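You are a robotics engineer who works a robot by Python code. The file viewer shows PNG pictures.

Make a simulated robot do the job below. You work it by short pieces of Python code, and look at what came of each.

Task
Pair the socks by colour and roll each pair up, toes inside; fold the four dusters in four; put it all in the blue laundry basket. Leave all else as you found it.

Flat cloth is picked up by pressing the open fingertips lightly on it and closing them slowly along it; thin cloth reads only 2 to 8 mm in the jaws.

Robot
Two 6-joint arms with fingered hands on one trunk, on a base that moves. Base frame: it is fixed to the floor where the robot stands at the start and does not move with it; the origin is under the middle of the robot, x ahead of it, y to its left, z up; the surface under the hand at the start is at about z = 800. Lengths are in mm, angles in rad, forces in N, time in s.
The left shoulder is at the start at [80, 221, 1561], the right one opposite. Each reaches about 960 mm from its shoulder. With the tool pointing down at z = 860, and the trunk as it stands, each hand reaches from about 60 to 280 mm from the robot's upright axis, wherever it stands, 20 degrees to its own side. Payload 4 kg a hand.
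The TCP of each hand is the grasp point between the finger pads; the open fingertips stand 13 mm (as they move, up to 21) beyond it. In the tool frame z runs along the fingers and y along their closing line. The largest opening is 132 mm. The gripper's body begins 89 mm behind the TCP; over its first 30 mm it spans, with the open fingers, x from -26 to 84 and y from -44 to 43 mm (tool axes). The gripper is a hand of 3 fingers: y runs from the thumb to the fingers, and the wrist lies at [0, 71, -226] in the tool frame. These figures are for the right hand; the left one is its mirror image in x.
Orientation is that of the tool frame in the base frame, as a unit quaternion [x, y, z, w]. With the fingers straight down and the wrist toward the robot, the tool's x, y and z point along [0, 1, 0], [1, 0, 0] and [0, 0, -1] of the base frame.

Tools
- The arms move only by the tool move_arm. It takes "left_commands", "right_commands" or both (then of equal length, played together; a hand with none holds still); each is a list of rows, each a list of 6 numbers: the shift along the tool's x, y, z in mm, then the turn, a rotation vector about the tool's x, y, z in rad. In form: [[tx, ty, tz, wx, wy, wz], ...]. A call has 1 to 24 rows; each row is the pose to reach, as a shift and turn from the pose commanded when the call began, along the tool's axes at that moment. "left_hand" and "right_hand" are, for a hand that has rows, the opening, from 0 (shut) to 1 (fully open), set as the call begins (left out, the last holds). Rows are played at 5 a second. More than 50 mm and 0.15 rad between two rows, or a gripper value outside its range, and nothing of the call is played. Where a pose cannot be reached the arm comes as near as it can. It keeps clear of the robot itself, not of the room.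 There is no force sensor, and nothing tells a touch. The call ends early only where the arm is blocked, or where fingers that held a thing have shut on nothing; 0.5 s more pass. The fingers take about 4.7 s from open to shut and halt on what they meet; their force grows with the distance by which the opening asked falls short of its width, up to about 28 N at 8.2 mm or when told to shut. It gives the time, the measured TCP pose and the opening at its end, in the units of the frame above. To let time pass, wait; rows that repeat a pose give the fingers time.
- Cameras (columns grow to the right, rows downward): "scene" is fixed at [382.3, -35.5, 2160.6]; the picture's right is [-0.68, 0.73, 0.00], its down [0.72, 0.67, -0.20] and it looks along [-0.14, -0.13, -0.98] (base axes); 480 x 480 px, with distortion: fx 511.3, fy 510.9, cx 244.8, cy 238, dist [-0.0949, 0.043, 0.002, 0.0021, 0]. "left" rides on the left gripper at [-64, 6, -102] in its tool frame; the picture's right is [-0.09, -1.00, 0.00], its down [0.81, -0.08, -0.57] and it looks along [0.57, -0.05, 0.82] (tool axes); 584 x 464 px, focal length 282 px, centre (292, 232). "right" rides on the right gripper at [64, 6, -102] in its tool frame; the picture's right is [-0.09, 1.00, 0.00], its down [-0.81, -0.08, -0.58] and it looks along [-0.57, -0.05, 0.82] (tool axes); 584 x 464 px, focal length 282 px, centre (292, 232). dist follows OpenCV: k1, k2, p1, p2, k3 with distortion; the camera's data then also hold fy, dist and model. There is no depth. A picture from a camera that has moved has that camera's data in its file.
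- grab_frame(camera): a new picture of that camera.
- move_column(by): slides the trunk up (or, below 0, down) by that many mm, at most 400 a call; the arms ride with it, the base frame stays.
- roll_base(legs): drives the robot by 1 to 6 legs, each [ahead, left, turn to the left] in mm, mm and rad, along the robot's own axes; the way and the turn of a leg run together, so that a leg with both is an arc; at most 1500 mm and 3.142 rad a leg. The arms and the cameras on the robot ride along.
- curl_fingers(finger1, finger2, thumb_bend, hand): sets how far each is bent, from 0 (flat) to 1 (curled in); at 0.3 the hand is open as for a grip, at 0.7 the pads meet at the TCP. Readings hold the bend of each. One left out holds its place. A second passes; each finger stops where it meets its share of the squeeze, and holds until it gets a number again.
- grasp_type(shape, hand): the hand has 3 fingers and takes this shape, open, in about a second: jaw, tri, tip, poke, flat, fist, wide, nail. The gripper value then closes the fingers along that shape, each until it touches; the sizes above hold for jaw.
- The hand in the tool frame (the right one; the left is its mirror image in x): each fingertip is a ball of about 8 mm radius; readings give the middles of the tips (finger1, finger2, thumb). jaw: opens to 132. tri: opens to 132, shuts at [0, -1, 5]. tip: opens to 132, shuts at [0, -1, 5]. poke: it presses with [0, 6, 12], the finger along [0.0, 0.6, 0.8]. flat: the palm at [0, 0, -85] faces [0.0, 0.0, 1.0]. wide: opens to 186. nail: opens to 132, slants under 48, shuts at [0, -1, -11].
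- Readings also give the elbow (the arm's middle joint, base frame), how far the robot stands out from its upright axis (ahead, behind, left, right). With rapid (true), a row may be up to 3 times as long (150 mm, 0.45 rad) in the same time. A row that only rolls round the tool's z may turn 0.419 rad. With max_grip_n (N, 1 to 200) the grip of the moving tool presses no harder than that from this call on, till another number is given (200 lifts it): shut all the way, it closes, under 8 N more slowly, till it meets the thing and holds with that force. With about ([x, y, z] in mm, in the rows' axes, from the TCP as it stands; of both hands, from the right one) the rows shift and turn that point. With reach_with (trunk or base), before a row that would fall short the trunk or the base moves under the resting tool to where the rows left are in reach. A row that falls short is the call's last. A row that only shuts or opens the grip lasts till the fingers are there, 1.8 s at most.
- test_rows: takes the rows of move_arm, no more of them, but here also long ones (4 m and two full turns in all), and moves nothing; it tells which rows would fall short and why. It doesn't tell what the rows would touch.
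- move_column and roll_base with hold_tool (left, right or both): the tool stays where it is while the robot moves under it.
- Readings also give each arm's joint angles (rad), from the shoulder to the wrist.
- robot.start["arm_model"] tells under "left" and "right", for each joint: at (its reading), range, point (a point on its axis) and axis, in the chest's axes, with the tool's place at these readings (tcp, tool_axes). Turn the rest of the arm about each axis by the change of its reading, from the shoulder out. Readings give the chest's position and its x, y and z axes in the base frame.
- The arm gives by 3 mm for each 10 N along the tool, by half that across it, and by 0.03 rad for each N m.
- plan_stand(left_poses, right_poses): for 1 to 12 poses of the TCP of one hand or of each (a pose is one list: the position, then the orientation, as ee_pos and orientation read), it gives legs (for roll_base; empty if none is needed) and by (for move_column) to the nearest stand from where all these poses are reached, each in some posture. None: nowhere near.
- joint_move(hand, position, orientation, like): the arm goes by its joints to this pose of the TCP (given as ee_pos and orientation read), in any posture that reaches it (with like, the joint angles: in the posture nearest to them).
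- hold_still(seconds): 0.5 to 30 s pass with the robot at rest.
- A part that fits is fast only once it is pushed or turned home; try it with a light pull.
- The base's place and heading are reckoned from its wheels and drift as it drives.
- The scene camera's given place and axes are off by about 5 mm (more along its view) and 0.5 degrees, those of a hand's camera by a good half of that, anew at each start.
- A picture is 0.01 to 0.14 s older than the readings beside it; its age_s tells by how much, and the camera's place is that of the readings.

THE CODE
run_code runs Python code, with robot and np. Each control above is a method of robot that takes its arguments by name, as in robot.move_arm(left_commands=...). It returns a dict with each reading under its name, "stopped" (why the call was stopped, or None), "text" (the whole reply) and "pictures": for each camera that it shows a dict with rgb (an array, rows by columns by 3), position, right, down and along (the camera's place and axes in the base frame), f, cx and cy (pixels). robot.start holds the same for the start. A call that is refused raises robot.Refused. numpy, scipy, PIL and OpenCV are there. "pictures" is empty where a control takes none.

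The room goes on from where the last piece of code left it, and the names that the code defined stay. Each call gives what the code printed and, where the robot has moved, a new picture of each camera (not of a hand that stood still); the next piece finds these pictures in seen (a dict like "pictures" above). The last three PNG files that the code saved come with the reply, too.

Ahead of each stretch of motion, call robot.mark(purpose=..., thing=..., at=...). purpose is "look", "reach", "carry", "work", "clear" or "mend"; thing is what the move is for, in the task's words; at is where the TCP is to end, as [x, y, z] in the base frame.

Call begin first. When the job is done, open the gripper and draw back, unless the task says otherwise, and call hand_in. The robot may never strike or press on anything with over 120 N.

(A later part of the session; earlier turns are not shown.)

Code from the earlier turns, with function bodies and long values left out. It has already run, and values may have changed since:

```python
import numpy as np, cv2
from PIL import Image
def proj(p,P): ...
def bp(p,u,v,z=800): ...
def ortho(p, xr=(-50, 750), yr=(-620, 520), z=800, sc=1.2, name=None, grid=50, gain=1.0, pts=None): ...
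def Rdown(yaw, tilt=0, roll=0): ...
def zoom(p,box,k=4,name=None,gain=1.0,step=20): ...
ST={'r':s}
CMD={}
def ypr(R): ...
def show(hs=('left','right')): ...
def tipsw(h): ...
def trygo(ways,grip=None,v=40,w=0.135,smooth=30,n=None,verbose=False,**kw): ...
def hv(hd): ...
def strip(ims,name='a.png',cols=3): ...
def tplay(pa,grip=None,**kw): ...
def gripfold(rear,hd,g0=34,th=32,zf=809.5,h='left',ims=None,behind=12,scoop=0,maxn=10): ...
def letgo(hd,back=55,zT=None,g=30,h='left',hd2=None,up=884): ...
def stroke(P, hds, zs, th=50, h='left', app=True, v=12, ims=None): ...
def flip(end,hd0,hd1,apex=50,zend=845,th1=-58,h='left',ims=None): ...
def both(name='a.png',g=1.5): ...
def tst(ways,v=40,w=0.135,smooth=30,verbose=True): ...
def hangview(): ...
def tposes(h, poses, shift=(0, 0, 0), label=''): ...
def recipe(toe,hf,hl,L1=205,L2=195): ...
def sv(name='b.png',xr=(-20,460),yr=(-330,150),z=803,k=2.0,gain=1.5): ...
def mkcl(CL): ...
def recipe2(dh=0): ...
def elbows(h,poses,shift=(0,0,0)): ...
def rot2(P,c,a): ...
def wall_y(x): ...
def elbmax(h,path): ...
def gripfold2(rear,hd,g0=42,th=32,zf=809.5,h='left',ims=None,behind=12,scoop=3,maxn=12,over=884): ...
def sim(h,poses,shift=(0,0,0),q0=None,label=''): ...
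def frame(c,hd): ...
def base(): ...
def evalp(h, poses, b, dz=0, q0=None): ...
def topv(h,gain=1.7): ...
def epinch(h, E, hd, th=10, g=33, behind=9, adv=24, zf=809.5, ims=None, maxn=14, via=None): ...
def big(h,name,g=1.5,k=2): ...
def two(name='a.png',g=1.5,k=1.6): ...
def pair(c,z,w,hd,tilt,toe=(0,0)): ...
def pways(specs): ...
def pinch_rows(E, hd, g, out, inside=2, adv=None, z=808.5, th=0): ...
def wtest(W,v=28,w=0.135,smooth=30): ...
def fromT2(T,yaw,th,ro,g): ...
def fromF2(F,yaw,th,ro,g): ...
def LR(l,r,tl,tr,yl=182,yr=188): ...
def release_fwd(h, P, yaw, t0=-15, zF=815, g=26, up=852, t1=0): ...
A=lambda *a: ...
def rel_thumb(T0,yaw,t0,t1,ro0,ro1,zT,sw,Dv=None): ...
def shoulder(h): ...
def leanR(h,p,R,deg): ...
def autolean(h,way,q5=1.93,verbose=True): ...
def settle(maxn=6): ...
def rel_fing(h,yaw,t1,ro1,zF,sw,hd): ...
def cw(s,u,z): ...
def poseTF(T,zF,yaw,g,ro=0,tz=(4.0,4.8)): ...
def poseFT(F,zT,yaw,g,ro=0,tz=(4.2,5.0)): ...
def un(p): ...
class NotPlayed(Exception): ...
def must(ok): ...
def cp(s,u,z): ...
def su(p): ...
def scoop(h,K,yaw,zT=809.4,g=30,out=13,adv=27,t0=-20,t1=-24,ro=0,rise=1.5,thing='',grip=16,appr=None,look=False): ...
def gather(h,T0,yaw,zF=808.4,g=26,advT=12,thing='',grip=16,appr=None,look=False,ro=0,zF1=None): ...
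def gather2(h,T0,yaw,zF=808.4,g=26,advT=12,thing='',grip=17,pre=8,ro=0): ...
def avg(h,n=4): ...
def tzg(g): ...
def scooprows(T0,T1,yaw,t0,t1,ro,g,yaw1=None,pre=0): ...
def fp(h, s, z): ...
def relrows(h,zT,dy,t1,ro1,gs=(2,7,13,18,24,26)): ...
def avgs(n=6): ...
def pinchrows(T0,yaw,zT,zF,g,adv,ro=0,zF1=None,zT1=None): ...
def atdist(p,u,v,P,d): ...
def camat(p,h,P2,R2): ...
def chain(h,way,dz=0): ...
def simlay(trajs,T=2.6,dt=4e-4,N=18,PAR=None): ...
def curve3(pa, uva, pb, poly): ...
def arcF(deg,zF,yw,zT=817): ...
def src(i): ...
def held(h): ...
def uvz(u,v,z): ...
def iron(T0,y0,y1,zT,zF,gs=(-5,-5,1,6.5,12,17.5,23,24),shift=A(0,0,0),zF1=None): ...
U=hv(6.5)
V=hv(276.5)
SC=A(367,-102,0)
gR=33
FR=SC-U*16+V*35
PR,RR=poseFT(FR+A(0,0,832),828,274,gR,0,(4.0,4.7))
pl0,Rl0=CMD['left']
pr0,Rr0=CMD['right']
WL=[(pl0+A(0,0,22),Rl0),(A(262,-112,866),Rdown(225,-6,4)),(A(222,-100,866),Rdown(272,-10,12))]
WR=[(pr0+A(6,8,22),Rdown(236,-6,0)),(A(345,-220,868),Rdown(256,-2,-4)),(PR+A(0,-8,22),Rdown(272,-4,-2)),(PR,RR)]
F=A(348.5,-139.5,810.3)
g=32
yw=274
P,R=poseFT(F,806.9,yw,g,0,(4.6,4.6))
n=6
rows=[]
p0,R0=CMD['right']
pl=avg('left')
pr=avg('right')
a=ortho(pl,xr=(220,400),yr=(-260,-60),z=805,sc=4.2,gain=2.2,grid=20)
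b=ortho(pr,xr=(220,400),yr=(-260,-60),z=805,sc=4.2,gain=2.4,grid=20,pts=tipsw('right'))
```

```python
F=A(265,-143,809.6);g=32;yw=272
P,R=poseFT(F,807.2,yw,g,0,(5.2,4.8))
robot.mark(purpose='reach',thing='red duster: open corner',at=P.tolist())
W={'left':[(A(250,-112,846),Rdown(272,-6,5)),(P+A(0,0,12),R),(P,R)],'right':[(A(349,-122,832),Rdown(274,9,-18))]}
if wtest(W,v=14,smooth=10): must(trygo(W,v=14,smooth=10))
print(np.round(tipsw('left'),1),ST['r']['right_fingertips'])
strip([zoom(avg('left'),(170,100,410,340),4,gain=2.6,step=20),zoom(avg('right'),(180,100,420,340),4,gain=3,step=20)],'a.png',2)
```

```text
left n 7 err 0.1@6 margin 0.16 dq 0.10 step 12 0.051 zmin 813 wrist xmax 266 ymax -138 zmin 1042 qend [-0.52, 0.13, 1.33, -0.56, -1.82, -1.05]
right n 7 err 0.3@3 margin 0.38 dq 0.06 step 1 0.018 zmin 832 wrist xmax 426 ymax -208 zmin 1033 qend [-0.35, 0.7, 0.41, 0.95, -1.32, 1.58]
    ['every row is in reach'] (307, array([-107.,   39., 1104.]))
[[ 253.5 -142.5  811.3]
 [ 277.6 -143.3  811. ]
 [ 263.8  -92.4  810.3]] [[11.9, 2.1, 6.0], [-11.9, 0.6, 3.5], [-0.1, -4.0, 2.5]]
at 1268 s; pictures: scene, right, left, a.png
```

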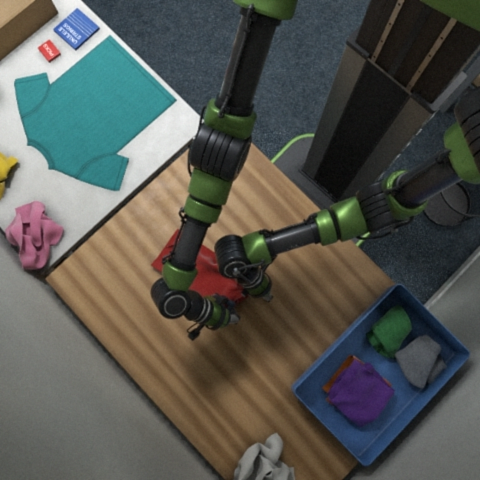

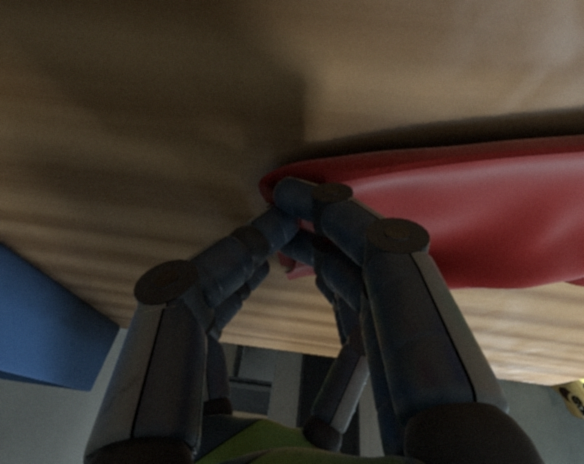

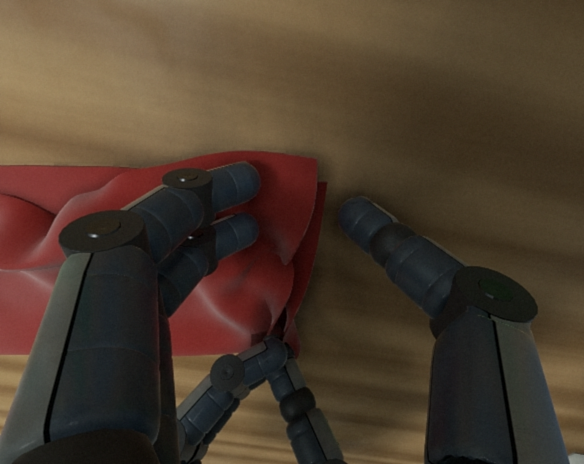

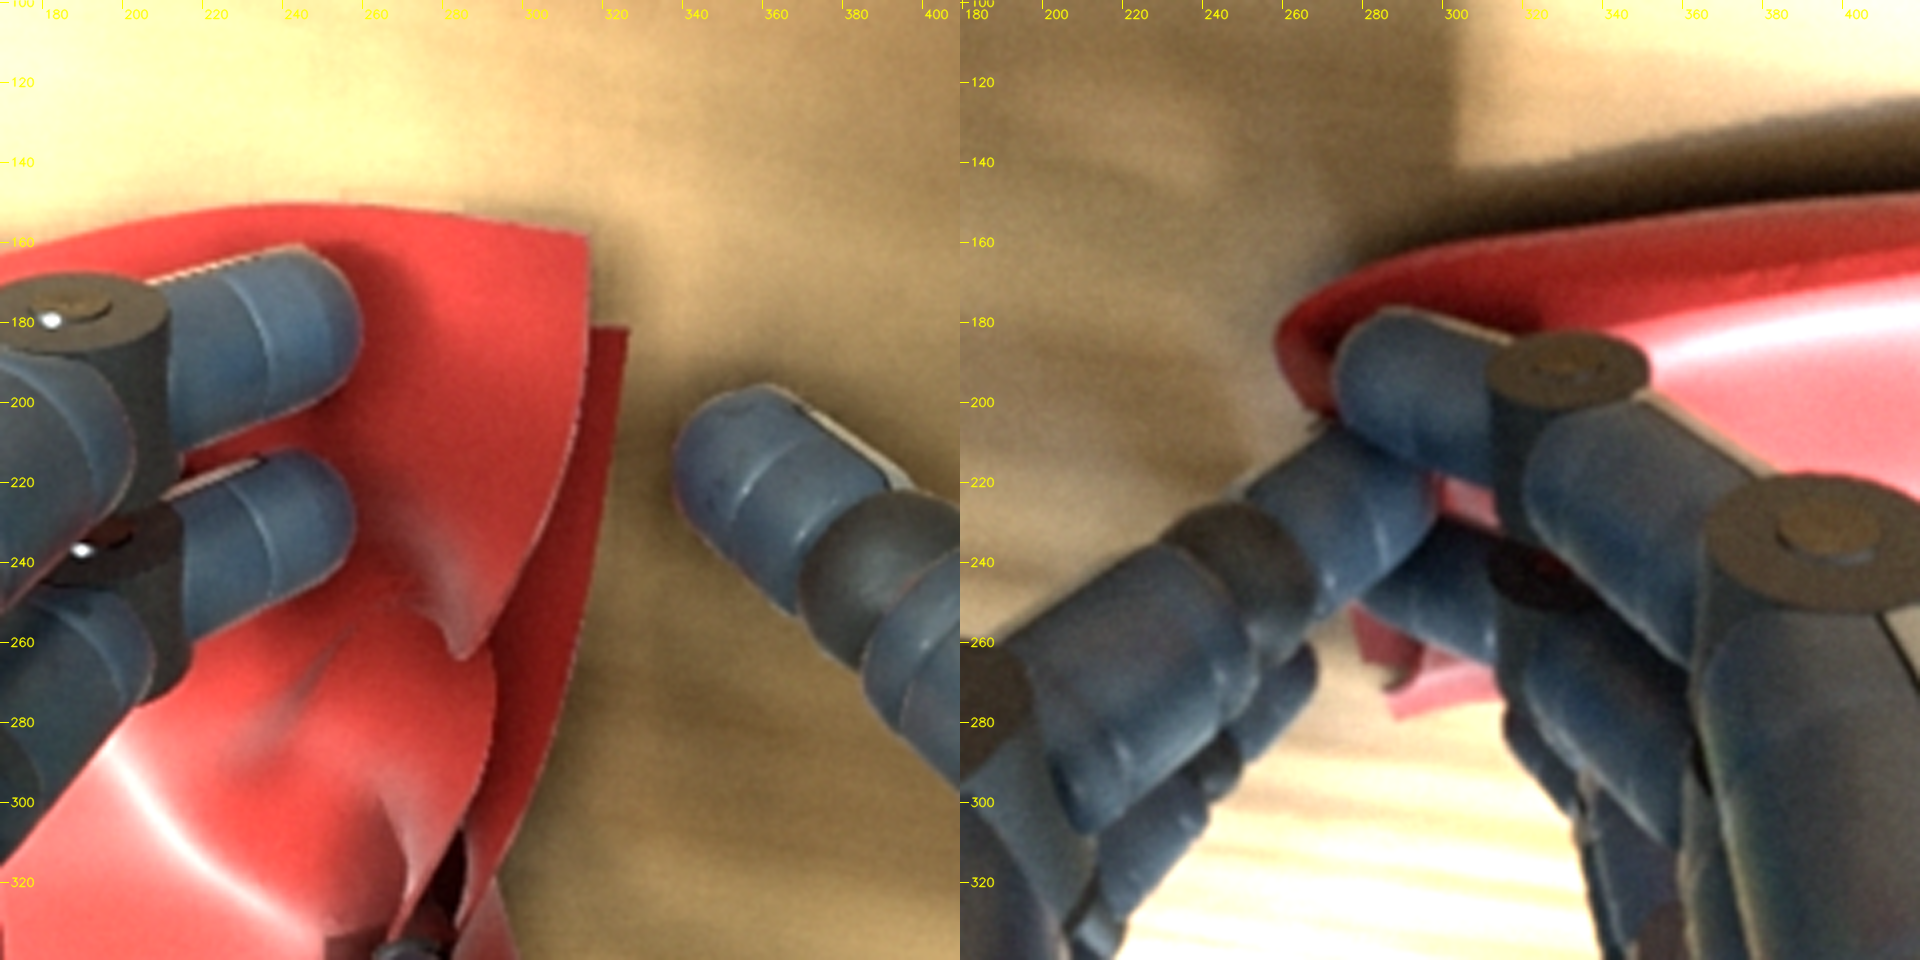

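```python
n=6;rows=[]
for i in range(n+2):
    gg=max(-1,g-5.6*(i+1));k=min(1,(i+1)/n)
    Fi=F+A(0,1.5*k,0.3+1.6*k*k);rows.append(poseFT(Fi,806.0+2.0*k**3,yw,gg,0,(4.4,5.0)))
robot.mark(purpose='work',thing='red duster: pinch the open corner',at=rows[-1][0].tolist())
must(tplay({'left':rows},{'left':0},max_grip_n=18))
print(np.round(tipsw('left'),1),ST['r']['left_fingertips']);i0=zoom(avg('left'),(190,100,410,350),4,gain=3.0,step=20)
p0,R0=CMD['left']
must(trygo({'left':[(p0+A(0,0,12),Rdown(272,-18,3)),(p0+A(0,3,27),Rdown(273,-19,8))]},v=10,smooth=8))
show()
strip([i0,zoom(avg('left'),(190,100,410,350),4,gain=3.0,step=20)],'a.png',2)
```

```text
[[ 254.5 -136.5  811.3]
 [ 279.3 -138.2  812. ]
 [ 266.4 -125.4  809.5]] [[-12.1, 1.6, 5.4], [12.6, 4.2, 5.5], [0.1, -9.2, 4.5]]
t 1271.6 stopped None chest [-175.7, -188.4, 1481.4]
left [ 265.6 -129.1  841.1] [-87.1 -19.    8.4] cmd [ 264.7 -130.   841.4] gap 0.0 q [-0.44, -0.04, 1.64, -0.38, -1.67, -1.02] tips [[-12.1, 1.6, 5.4], [11.4, 2.7, 4.9], [0.3, -8.7, 2.6]]
right [ 349.9 -121.6  833.1] [-86.    8.9 -17.8] cmd [ 349. -122.  832.] gap 0.0 q [-0.35, 0.66, 0.5, 0.94, -1.34, 1.62] tips [[11.9, 2.1, 6.0], [-11.9, 0.6, 3.5], [-0.1, -4.0, 2.5]]
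at 1272 s; pictures: scene, left, a.png
```

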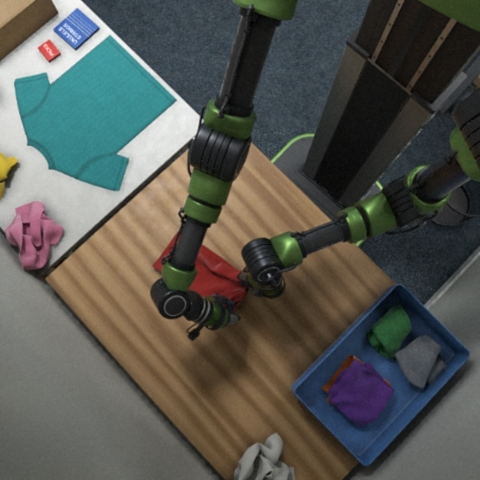

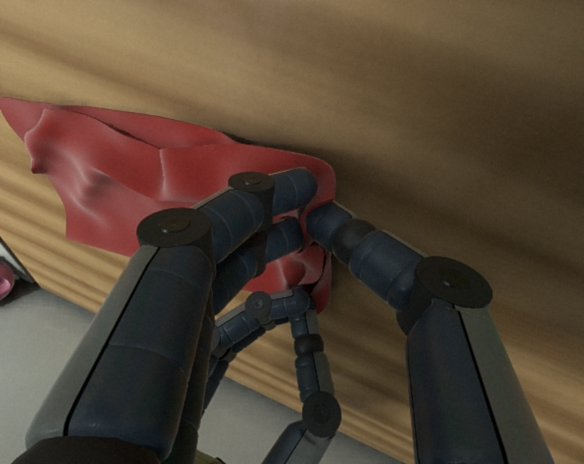

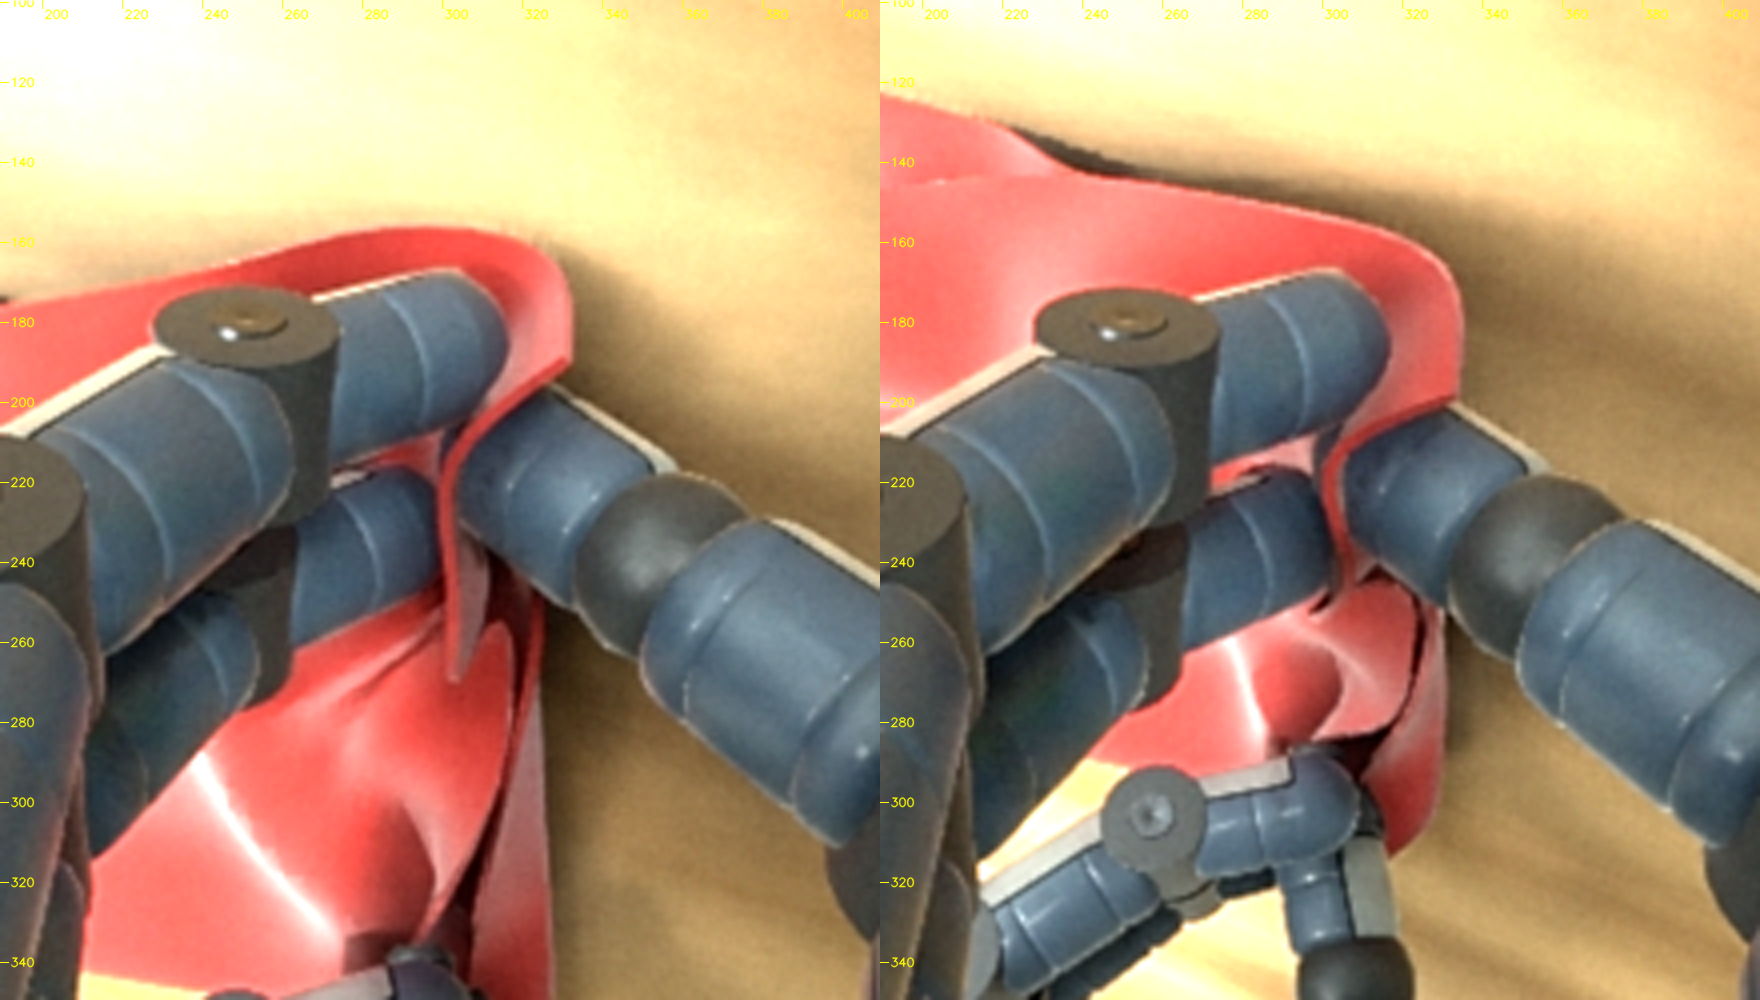

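```python
pl=avg('left',6);pr=avg('right',6)
print(proj(pl,A(248,-107,802)),proj(pl,A(250,-125,802)),proj(pl,A(252,-145,802)))
strip([zoom(pl,(120,80,400,330),4,gain=3.0,step=20),zoom(pr,(220,130,420,330),5,gain=3.4,step=20)],'a.png',2)
a=ortho(pl,xr=(220,440),yr=(-400,-80),z=803,sc=3,gain=2.0,grid=20);b=ortho(avgs(),xr=(220,440),yr=(-400,-80),z=803,sc=3,gain=1.8,grid=20)
Image.fromarray(np.hstack([a,b])).save('c.png')
```

```text
[368.17214175 157.79666246] [330.96083843 150.68700996] [292.19876982 142.86053201]
at 1272 s; pictures: c.png
```

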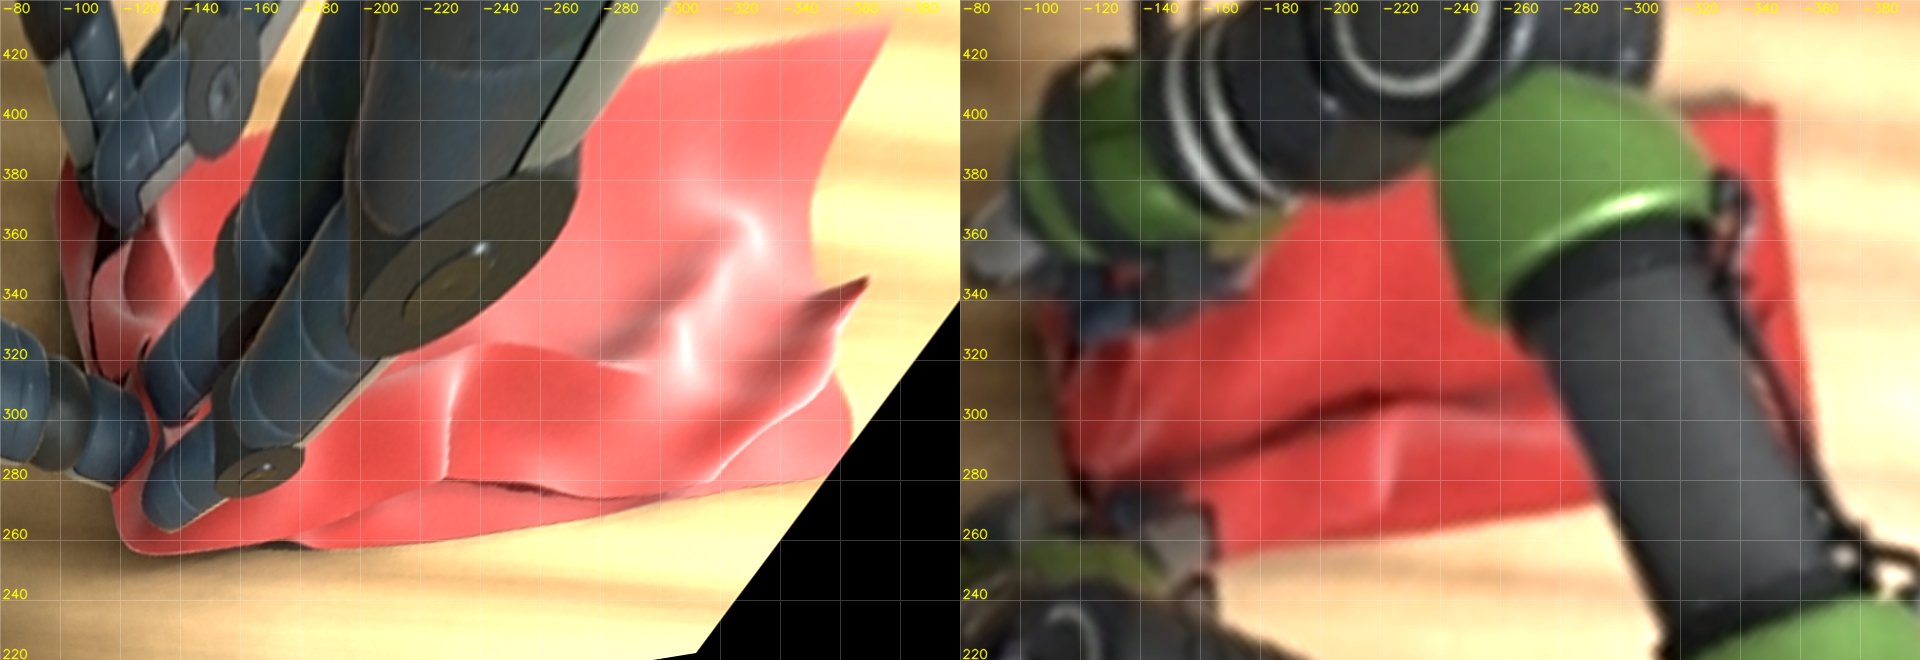

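View /workdir/runs/start0/a.png

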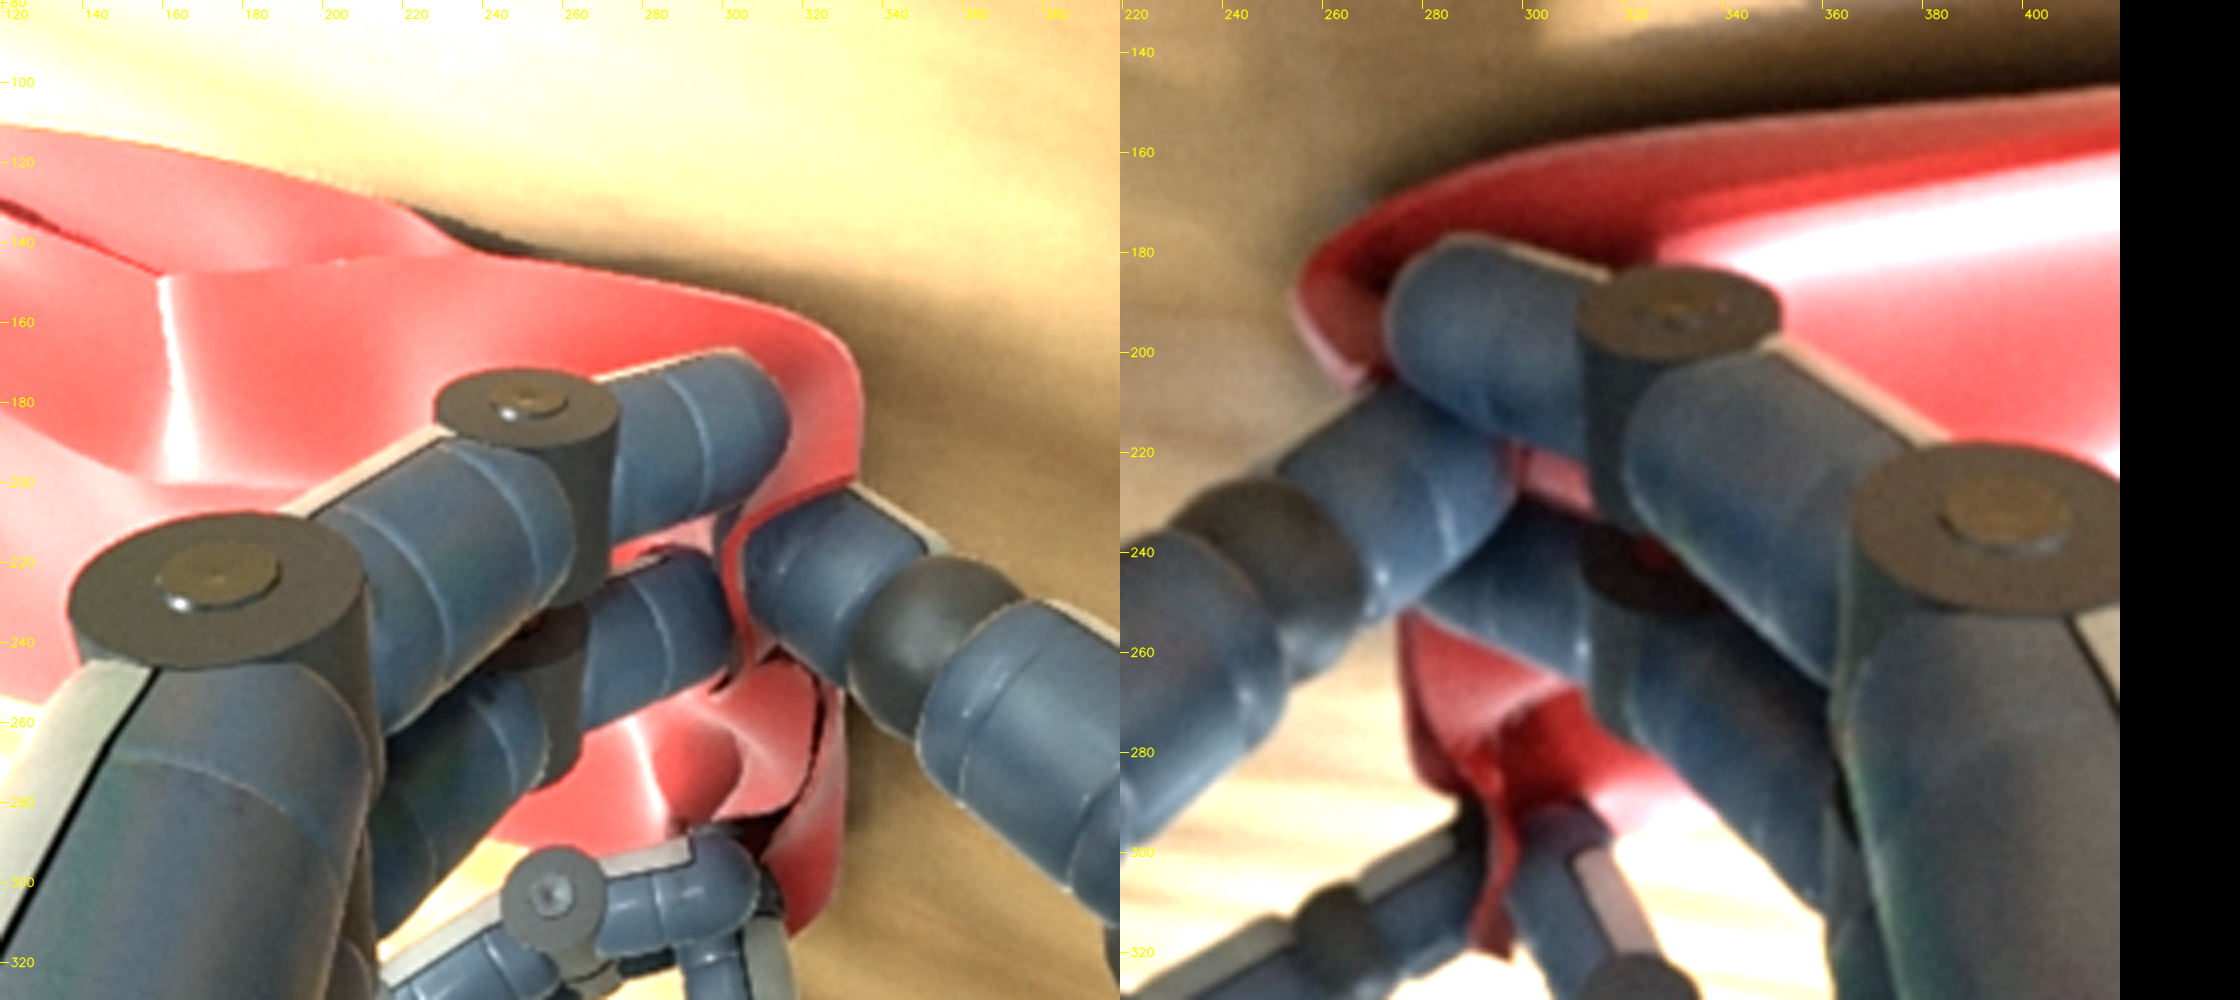

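```python
ax=hv(277)
def fp(h,s,z): return {'left':A(298.5,-363,0),'right':A(383,-353,0)}[h]-ax*s+A(0,0,z)
print(fp('left',235,844),fp('right',232,834))
SZ=[(205,876),(168,905),(130,912),(92,884),(62,856),(42,841)]
WL=[(fp('left',s,z),Rdown(y,t,r)) for (s,z),(y,t,r) in zip(SZ,[(273,-19,11),(273,-18,14),(272,-17,16),(271,-16,17),(270,-15,17),(269,-13,17)])]
WR=[(fp('right',s,z+1),Rdown(y,t,r)) for (s,z),(y,t,r) in zip(SZ,[(275,11,-14),(275,12,-10),(275,14,-8),(275,16,-6),(275,18,-6),(275,19,-6)])]
ok2=wtest({'left':WL+[(fp('left',20,828),Rdown(268,-11,17))],'right':WR+[(fp('right',18,830),Rdown(275,20,-6))]},v=20)
if ok2:
    robot.mark(purpose='work',thing='red duster: second fold',at=WL[-1][0].tolist())
    must(trygo({'left':WL,'right':WR},v=20))
    show();two('g.png',2.2,1.5);sv('b.png',xr=(200,460),yr=(-440,-120),k=3,gain=1.9)
```

```text
[ 269.8607043  -129.75165436  844.        ] [ 354.72631233 -122.72929282  834.        ]
left n 15 err 0.2@0 margin 0.16 dq 0.13 step 19 0.030 zmin 828 wrist xmax 232 ymax -133 zmin 1053 qend [-0.88, 0.43, 0.94, -0.52, -1.63, -0.55]
right n 15 err 0.1@1 margin 0.36 dq 0.18 step 20 0.030 zmin 830 wrist xmax 425 ymax -228 zmin 1017 qend [0.12, 0.51, 0.7, 0.98, -1.64, 1.22]
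    ['every row is in reach'] (323, array([ -74.,   22., 1105.]))
t 1275.9 stopped None chest [-175.7, -190.2, 1481.4]
left [ 293.7 -320.8  841. ] [-90.9 -13.1  17.1] cmd [ 293.4 -321.3  841. ] gap 0.0 q [-0.85, 0.32, 1.16, -0.5, -1.68, -0.6] tips [[-12.1, 1.6, 5.4], [11.4, 2.7, 4.9], [0.3, -8.7, 2.6]]
right [ 378.4 -311.3  843.1] [-84.8  18.9  -5.8] cmd [ 377.9 -311.3  842. ] gap 0.0 q [0.07, 0.43, 0.88, 0.98, -1.65, 1.33] tips [[11.9, 2.1, 6.0], [-11.9, 0.6, 3.5], [-0.1, -4.0, 2.5]]
at 1276 s; pictures: scene, right, left, g.png, b.png
```

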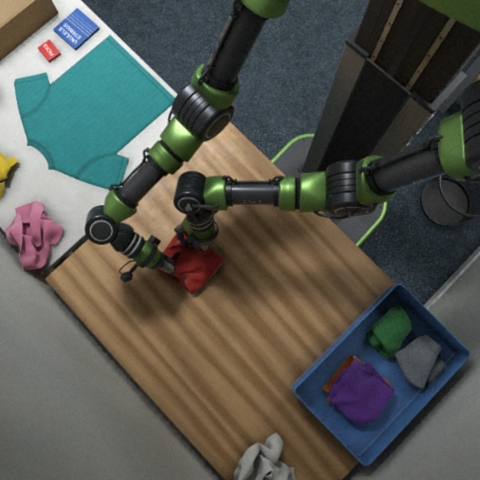

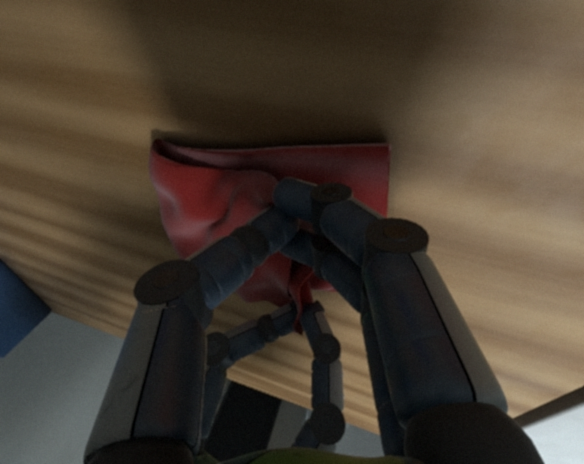

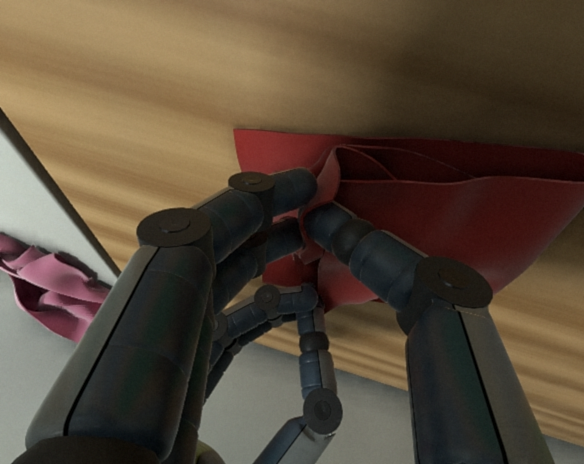

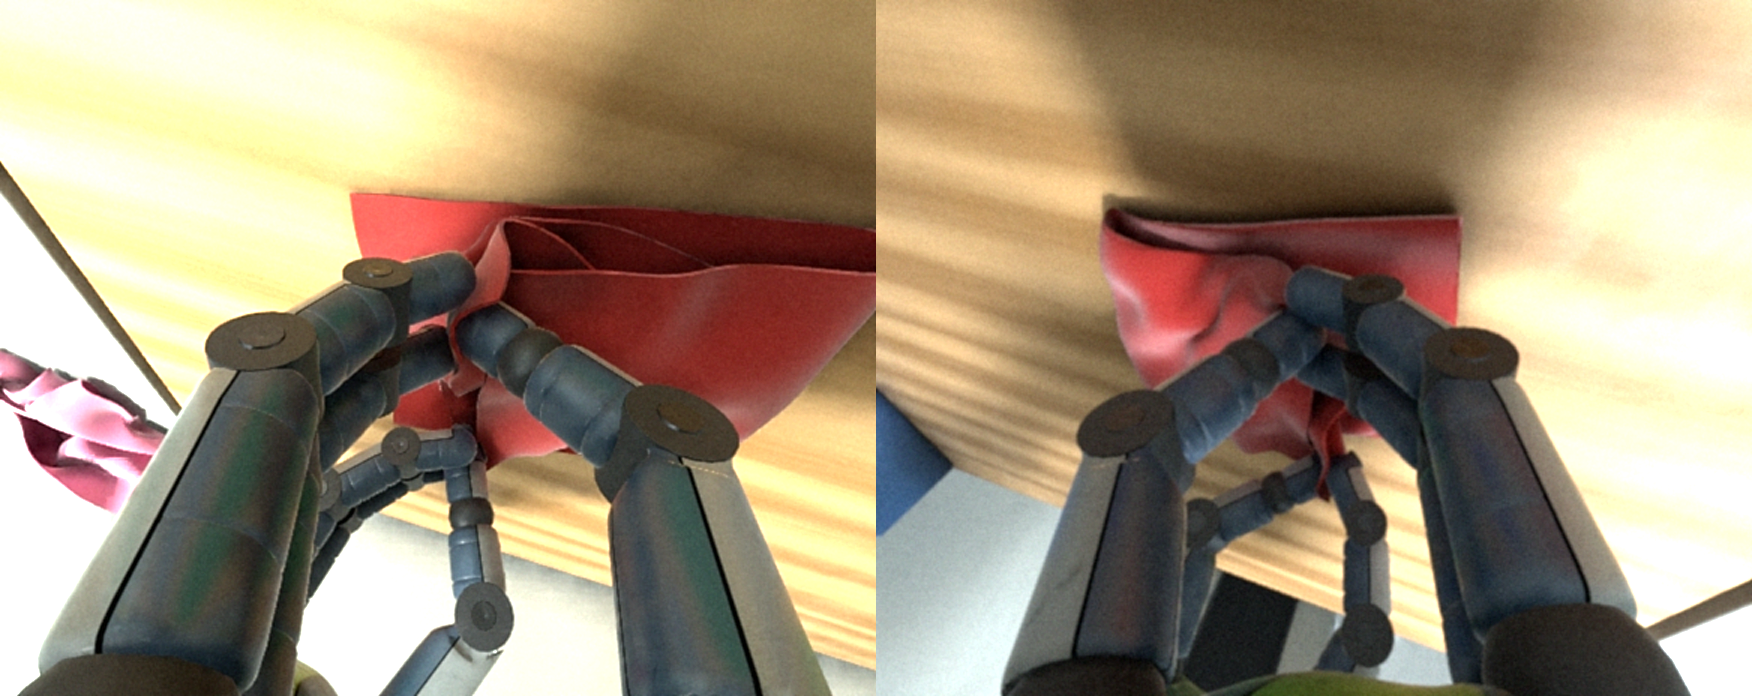

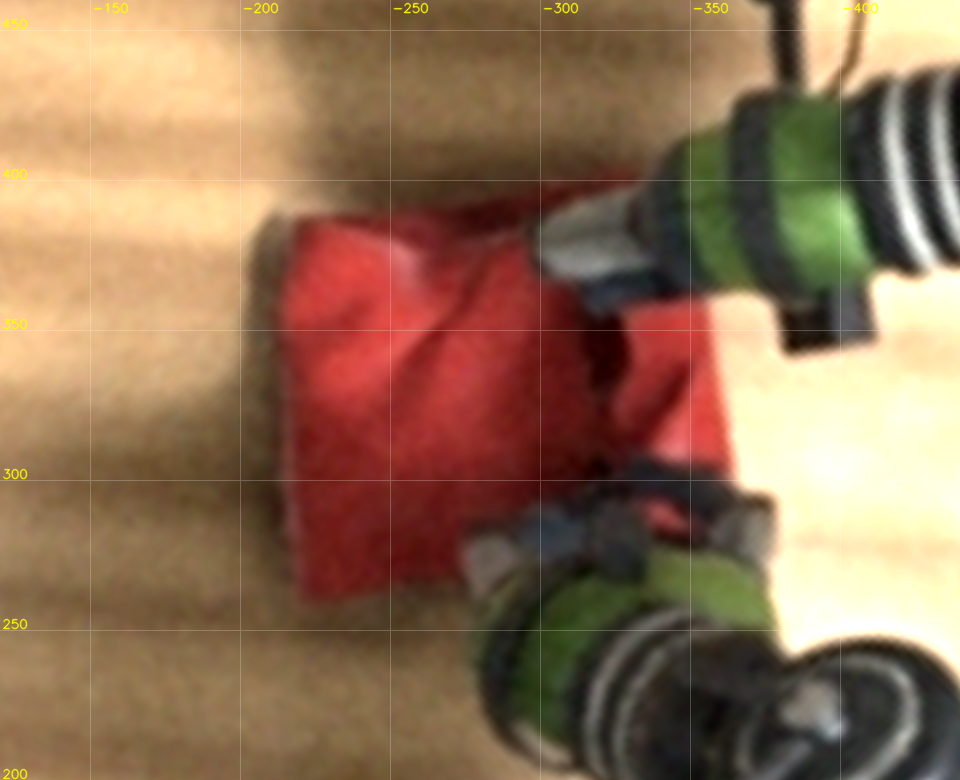

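```python
pl=avg('left');pr=avg('right')
print(bp(pl,234,129,802),bp(pr,389,145,805),bp(pr,153,140,806))
WL=[(fp('left',28,834),Rdown(269,-12,17)),(fp('left',15,827),Rdown(268,-11,17))]
WR=[(fp('right',26,835)+A(2,0,0),Rdown(275,20,-6)),(fp('right',13,827)+A(3,0,0),Rdown(275,20,-6))]
must(trygo({'left':WL,'right':WR},v=9,smooth=8))
show();pl=avg('left');pr=avg('right');print(bp(pl,234,129,802))
strip([zoom(pl,(200,90,584,380),2.8,gain=2.6,step=20),zoom(pr,(130,110,400,350),3.38,gain=3.0,step=20)],'g.png',2);ortho(avgs(),xr=(220,440),yr=(-420,-170),z=808,sc=3.5,gain=1.9,name='b.png')
```

```text
[ 283.2725637  -361.72652354  802.        ] [ 398.6196442  -346.22657146  805.        ] [ 383.54083072 -214.87542588  806.        ]
t 1277.4 stopped None chest [-175.5, -190.7, 1481.4]
left [ 296.4 -347.7  826.6] [-92.  -10.7  17. ] cmd [ 296.7 -348.1  827. ] gap 0.0 q [-0.89, 0.43, 0.94, -0.52, -1.63, -0.54] tips [[-12.1, 1.6, 5.4], [11.4, 2.7, 4.9], [0.3, -8.7, 2.6]]
right [ 385.4 -340.   828. ] [-84.7  20.4  -5.8] cmd [ 384.4 -340.1  827. ] gap 0.0 q [0.13, 0.52, 0.69, 0.98, -1.64, 1.2] tips [[11.9, 2.1, 6.0], [-11.9, 0.6, 3.5], [-0.1, -4.0, 2.5]]
[ 274.37324215 -379.90679059  802.        ]
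at 1278 s; pictures: scene, right, left, b.png
```

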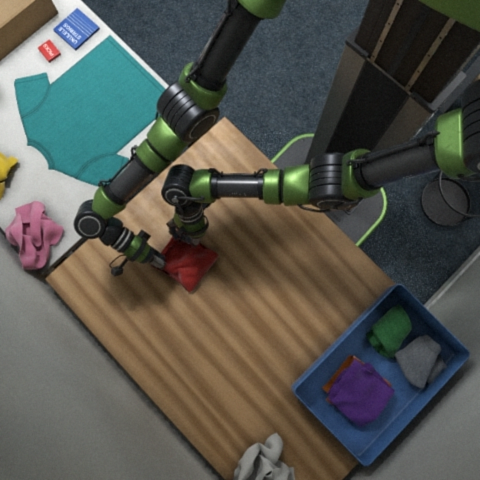

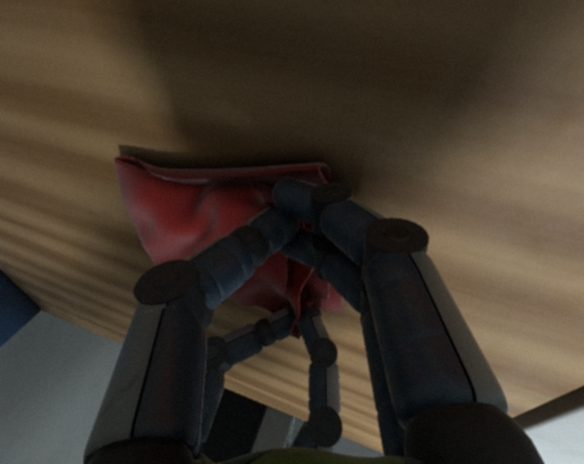

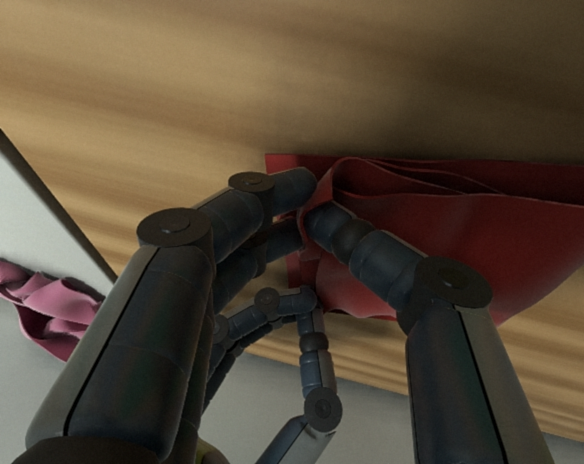

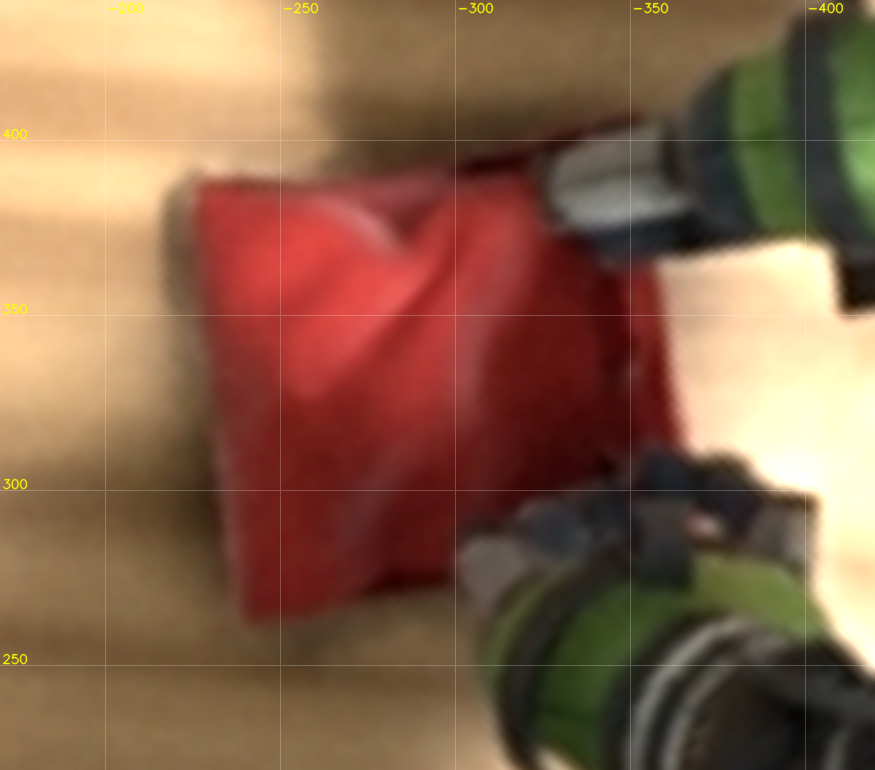

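```python
rl=relrows('left',820,3,-17,17);rr=relrows('right',824,3,17,-6)
for r_ in (rl,rr):
    p,R=r_[-1];r_+=[(p+A(0,0,8),R),(p+A(0,1,22),R),(p+A(0,3,40),R)]
robot.mark(purpose='clear',thing='red duster',at=rl[-1][0].tolist())
must(tplay({'left':rl,'right':rr},{'left':26/132,'right':26/132}))
show();pl=avg('left');pr=avg('right')
strip([zoom(pl,(170,60,550,350),2.8,gain=2.6,step=20),zoom(pr,(130,80,400,320),3.38,gain=3.0,step=20)],'h.png',2);ortho(avgs(),xr=(220,440),yr=(-420,-170),z=808,sc=3.5,gain=1.9,name='b.png')
```

```text
t 1279.9 stopped None chest [-175.7, -190.5, 1481.4]
left [ 295.9 -362.4  869.3] [-91.8 -16.7  17. ] cmd [ 296.1 -362.9  870.1] gap 25.5 q [-0.88, 0.37, 1.17, -0.46, -1.7, -0.6] tips [[-12.6, 20.5, 4.8], [12.1, 20.9, 4.8], [0.1, -22.5, 4.8]]
right [ 386.7 -355.3  862.4] [-84.8  17.3  -5.9] cmd [ 386.  -355.2  861.4] gap 26.5 q [0.14, 0.45, 0.93, 0.94, -1.74, 1.34] tips [[12.1, 21.3, 5.4], [-11.7, 20.5, 5.3], [-0.1, -22.3, 3.8]]
at 1280 s; pictures: scene, right, left, b.png
```

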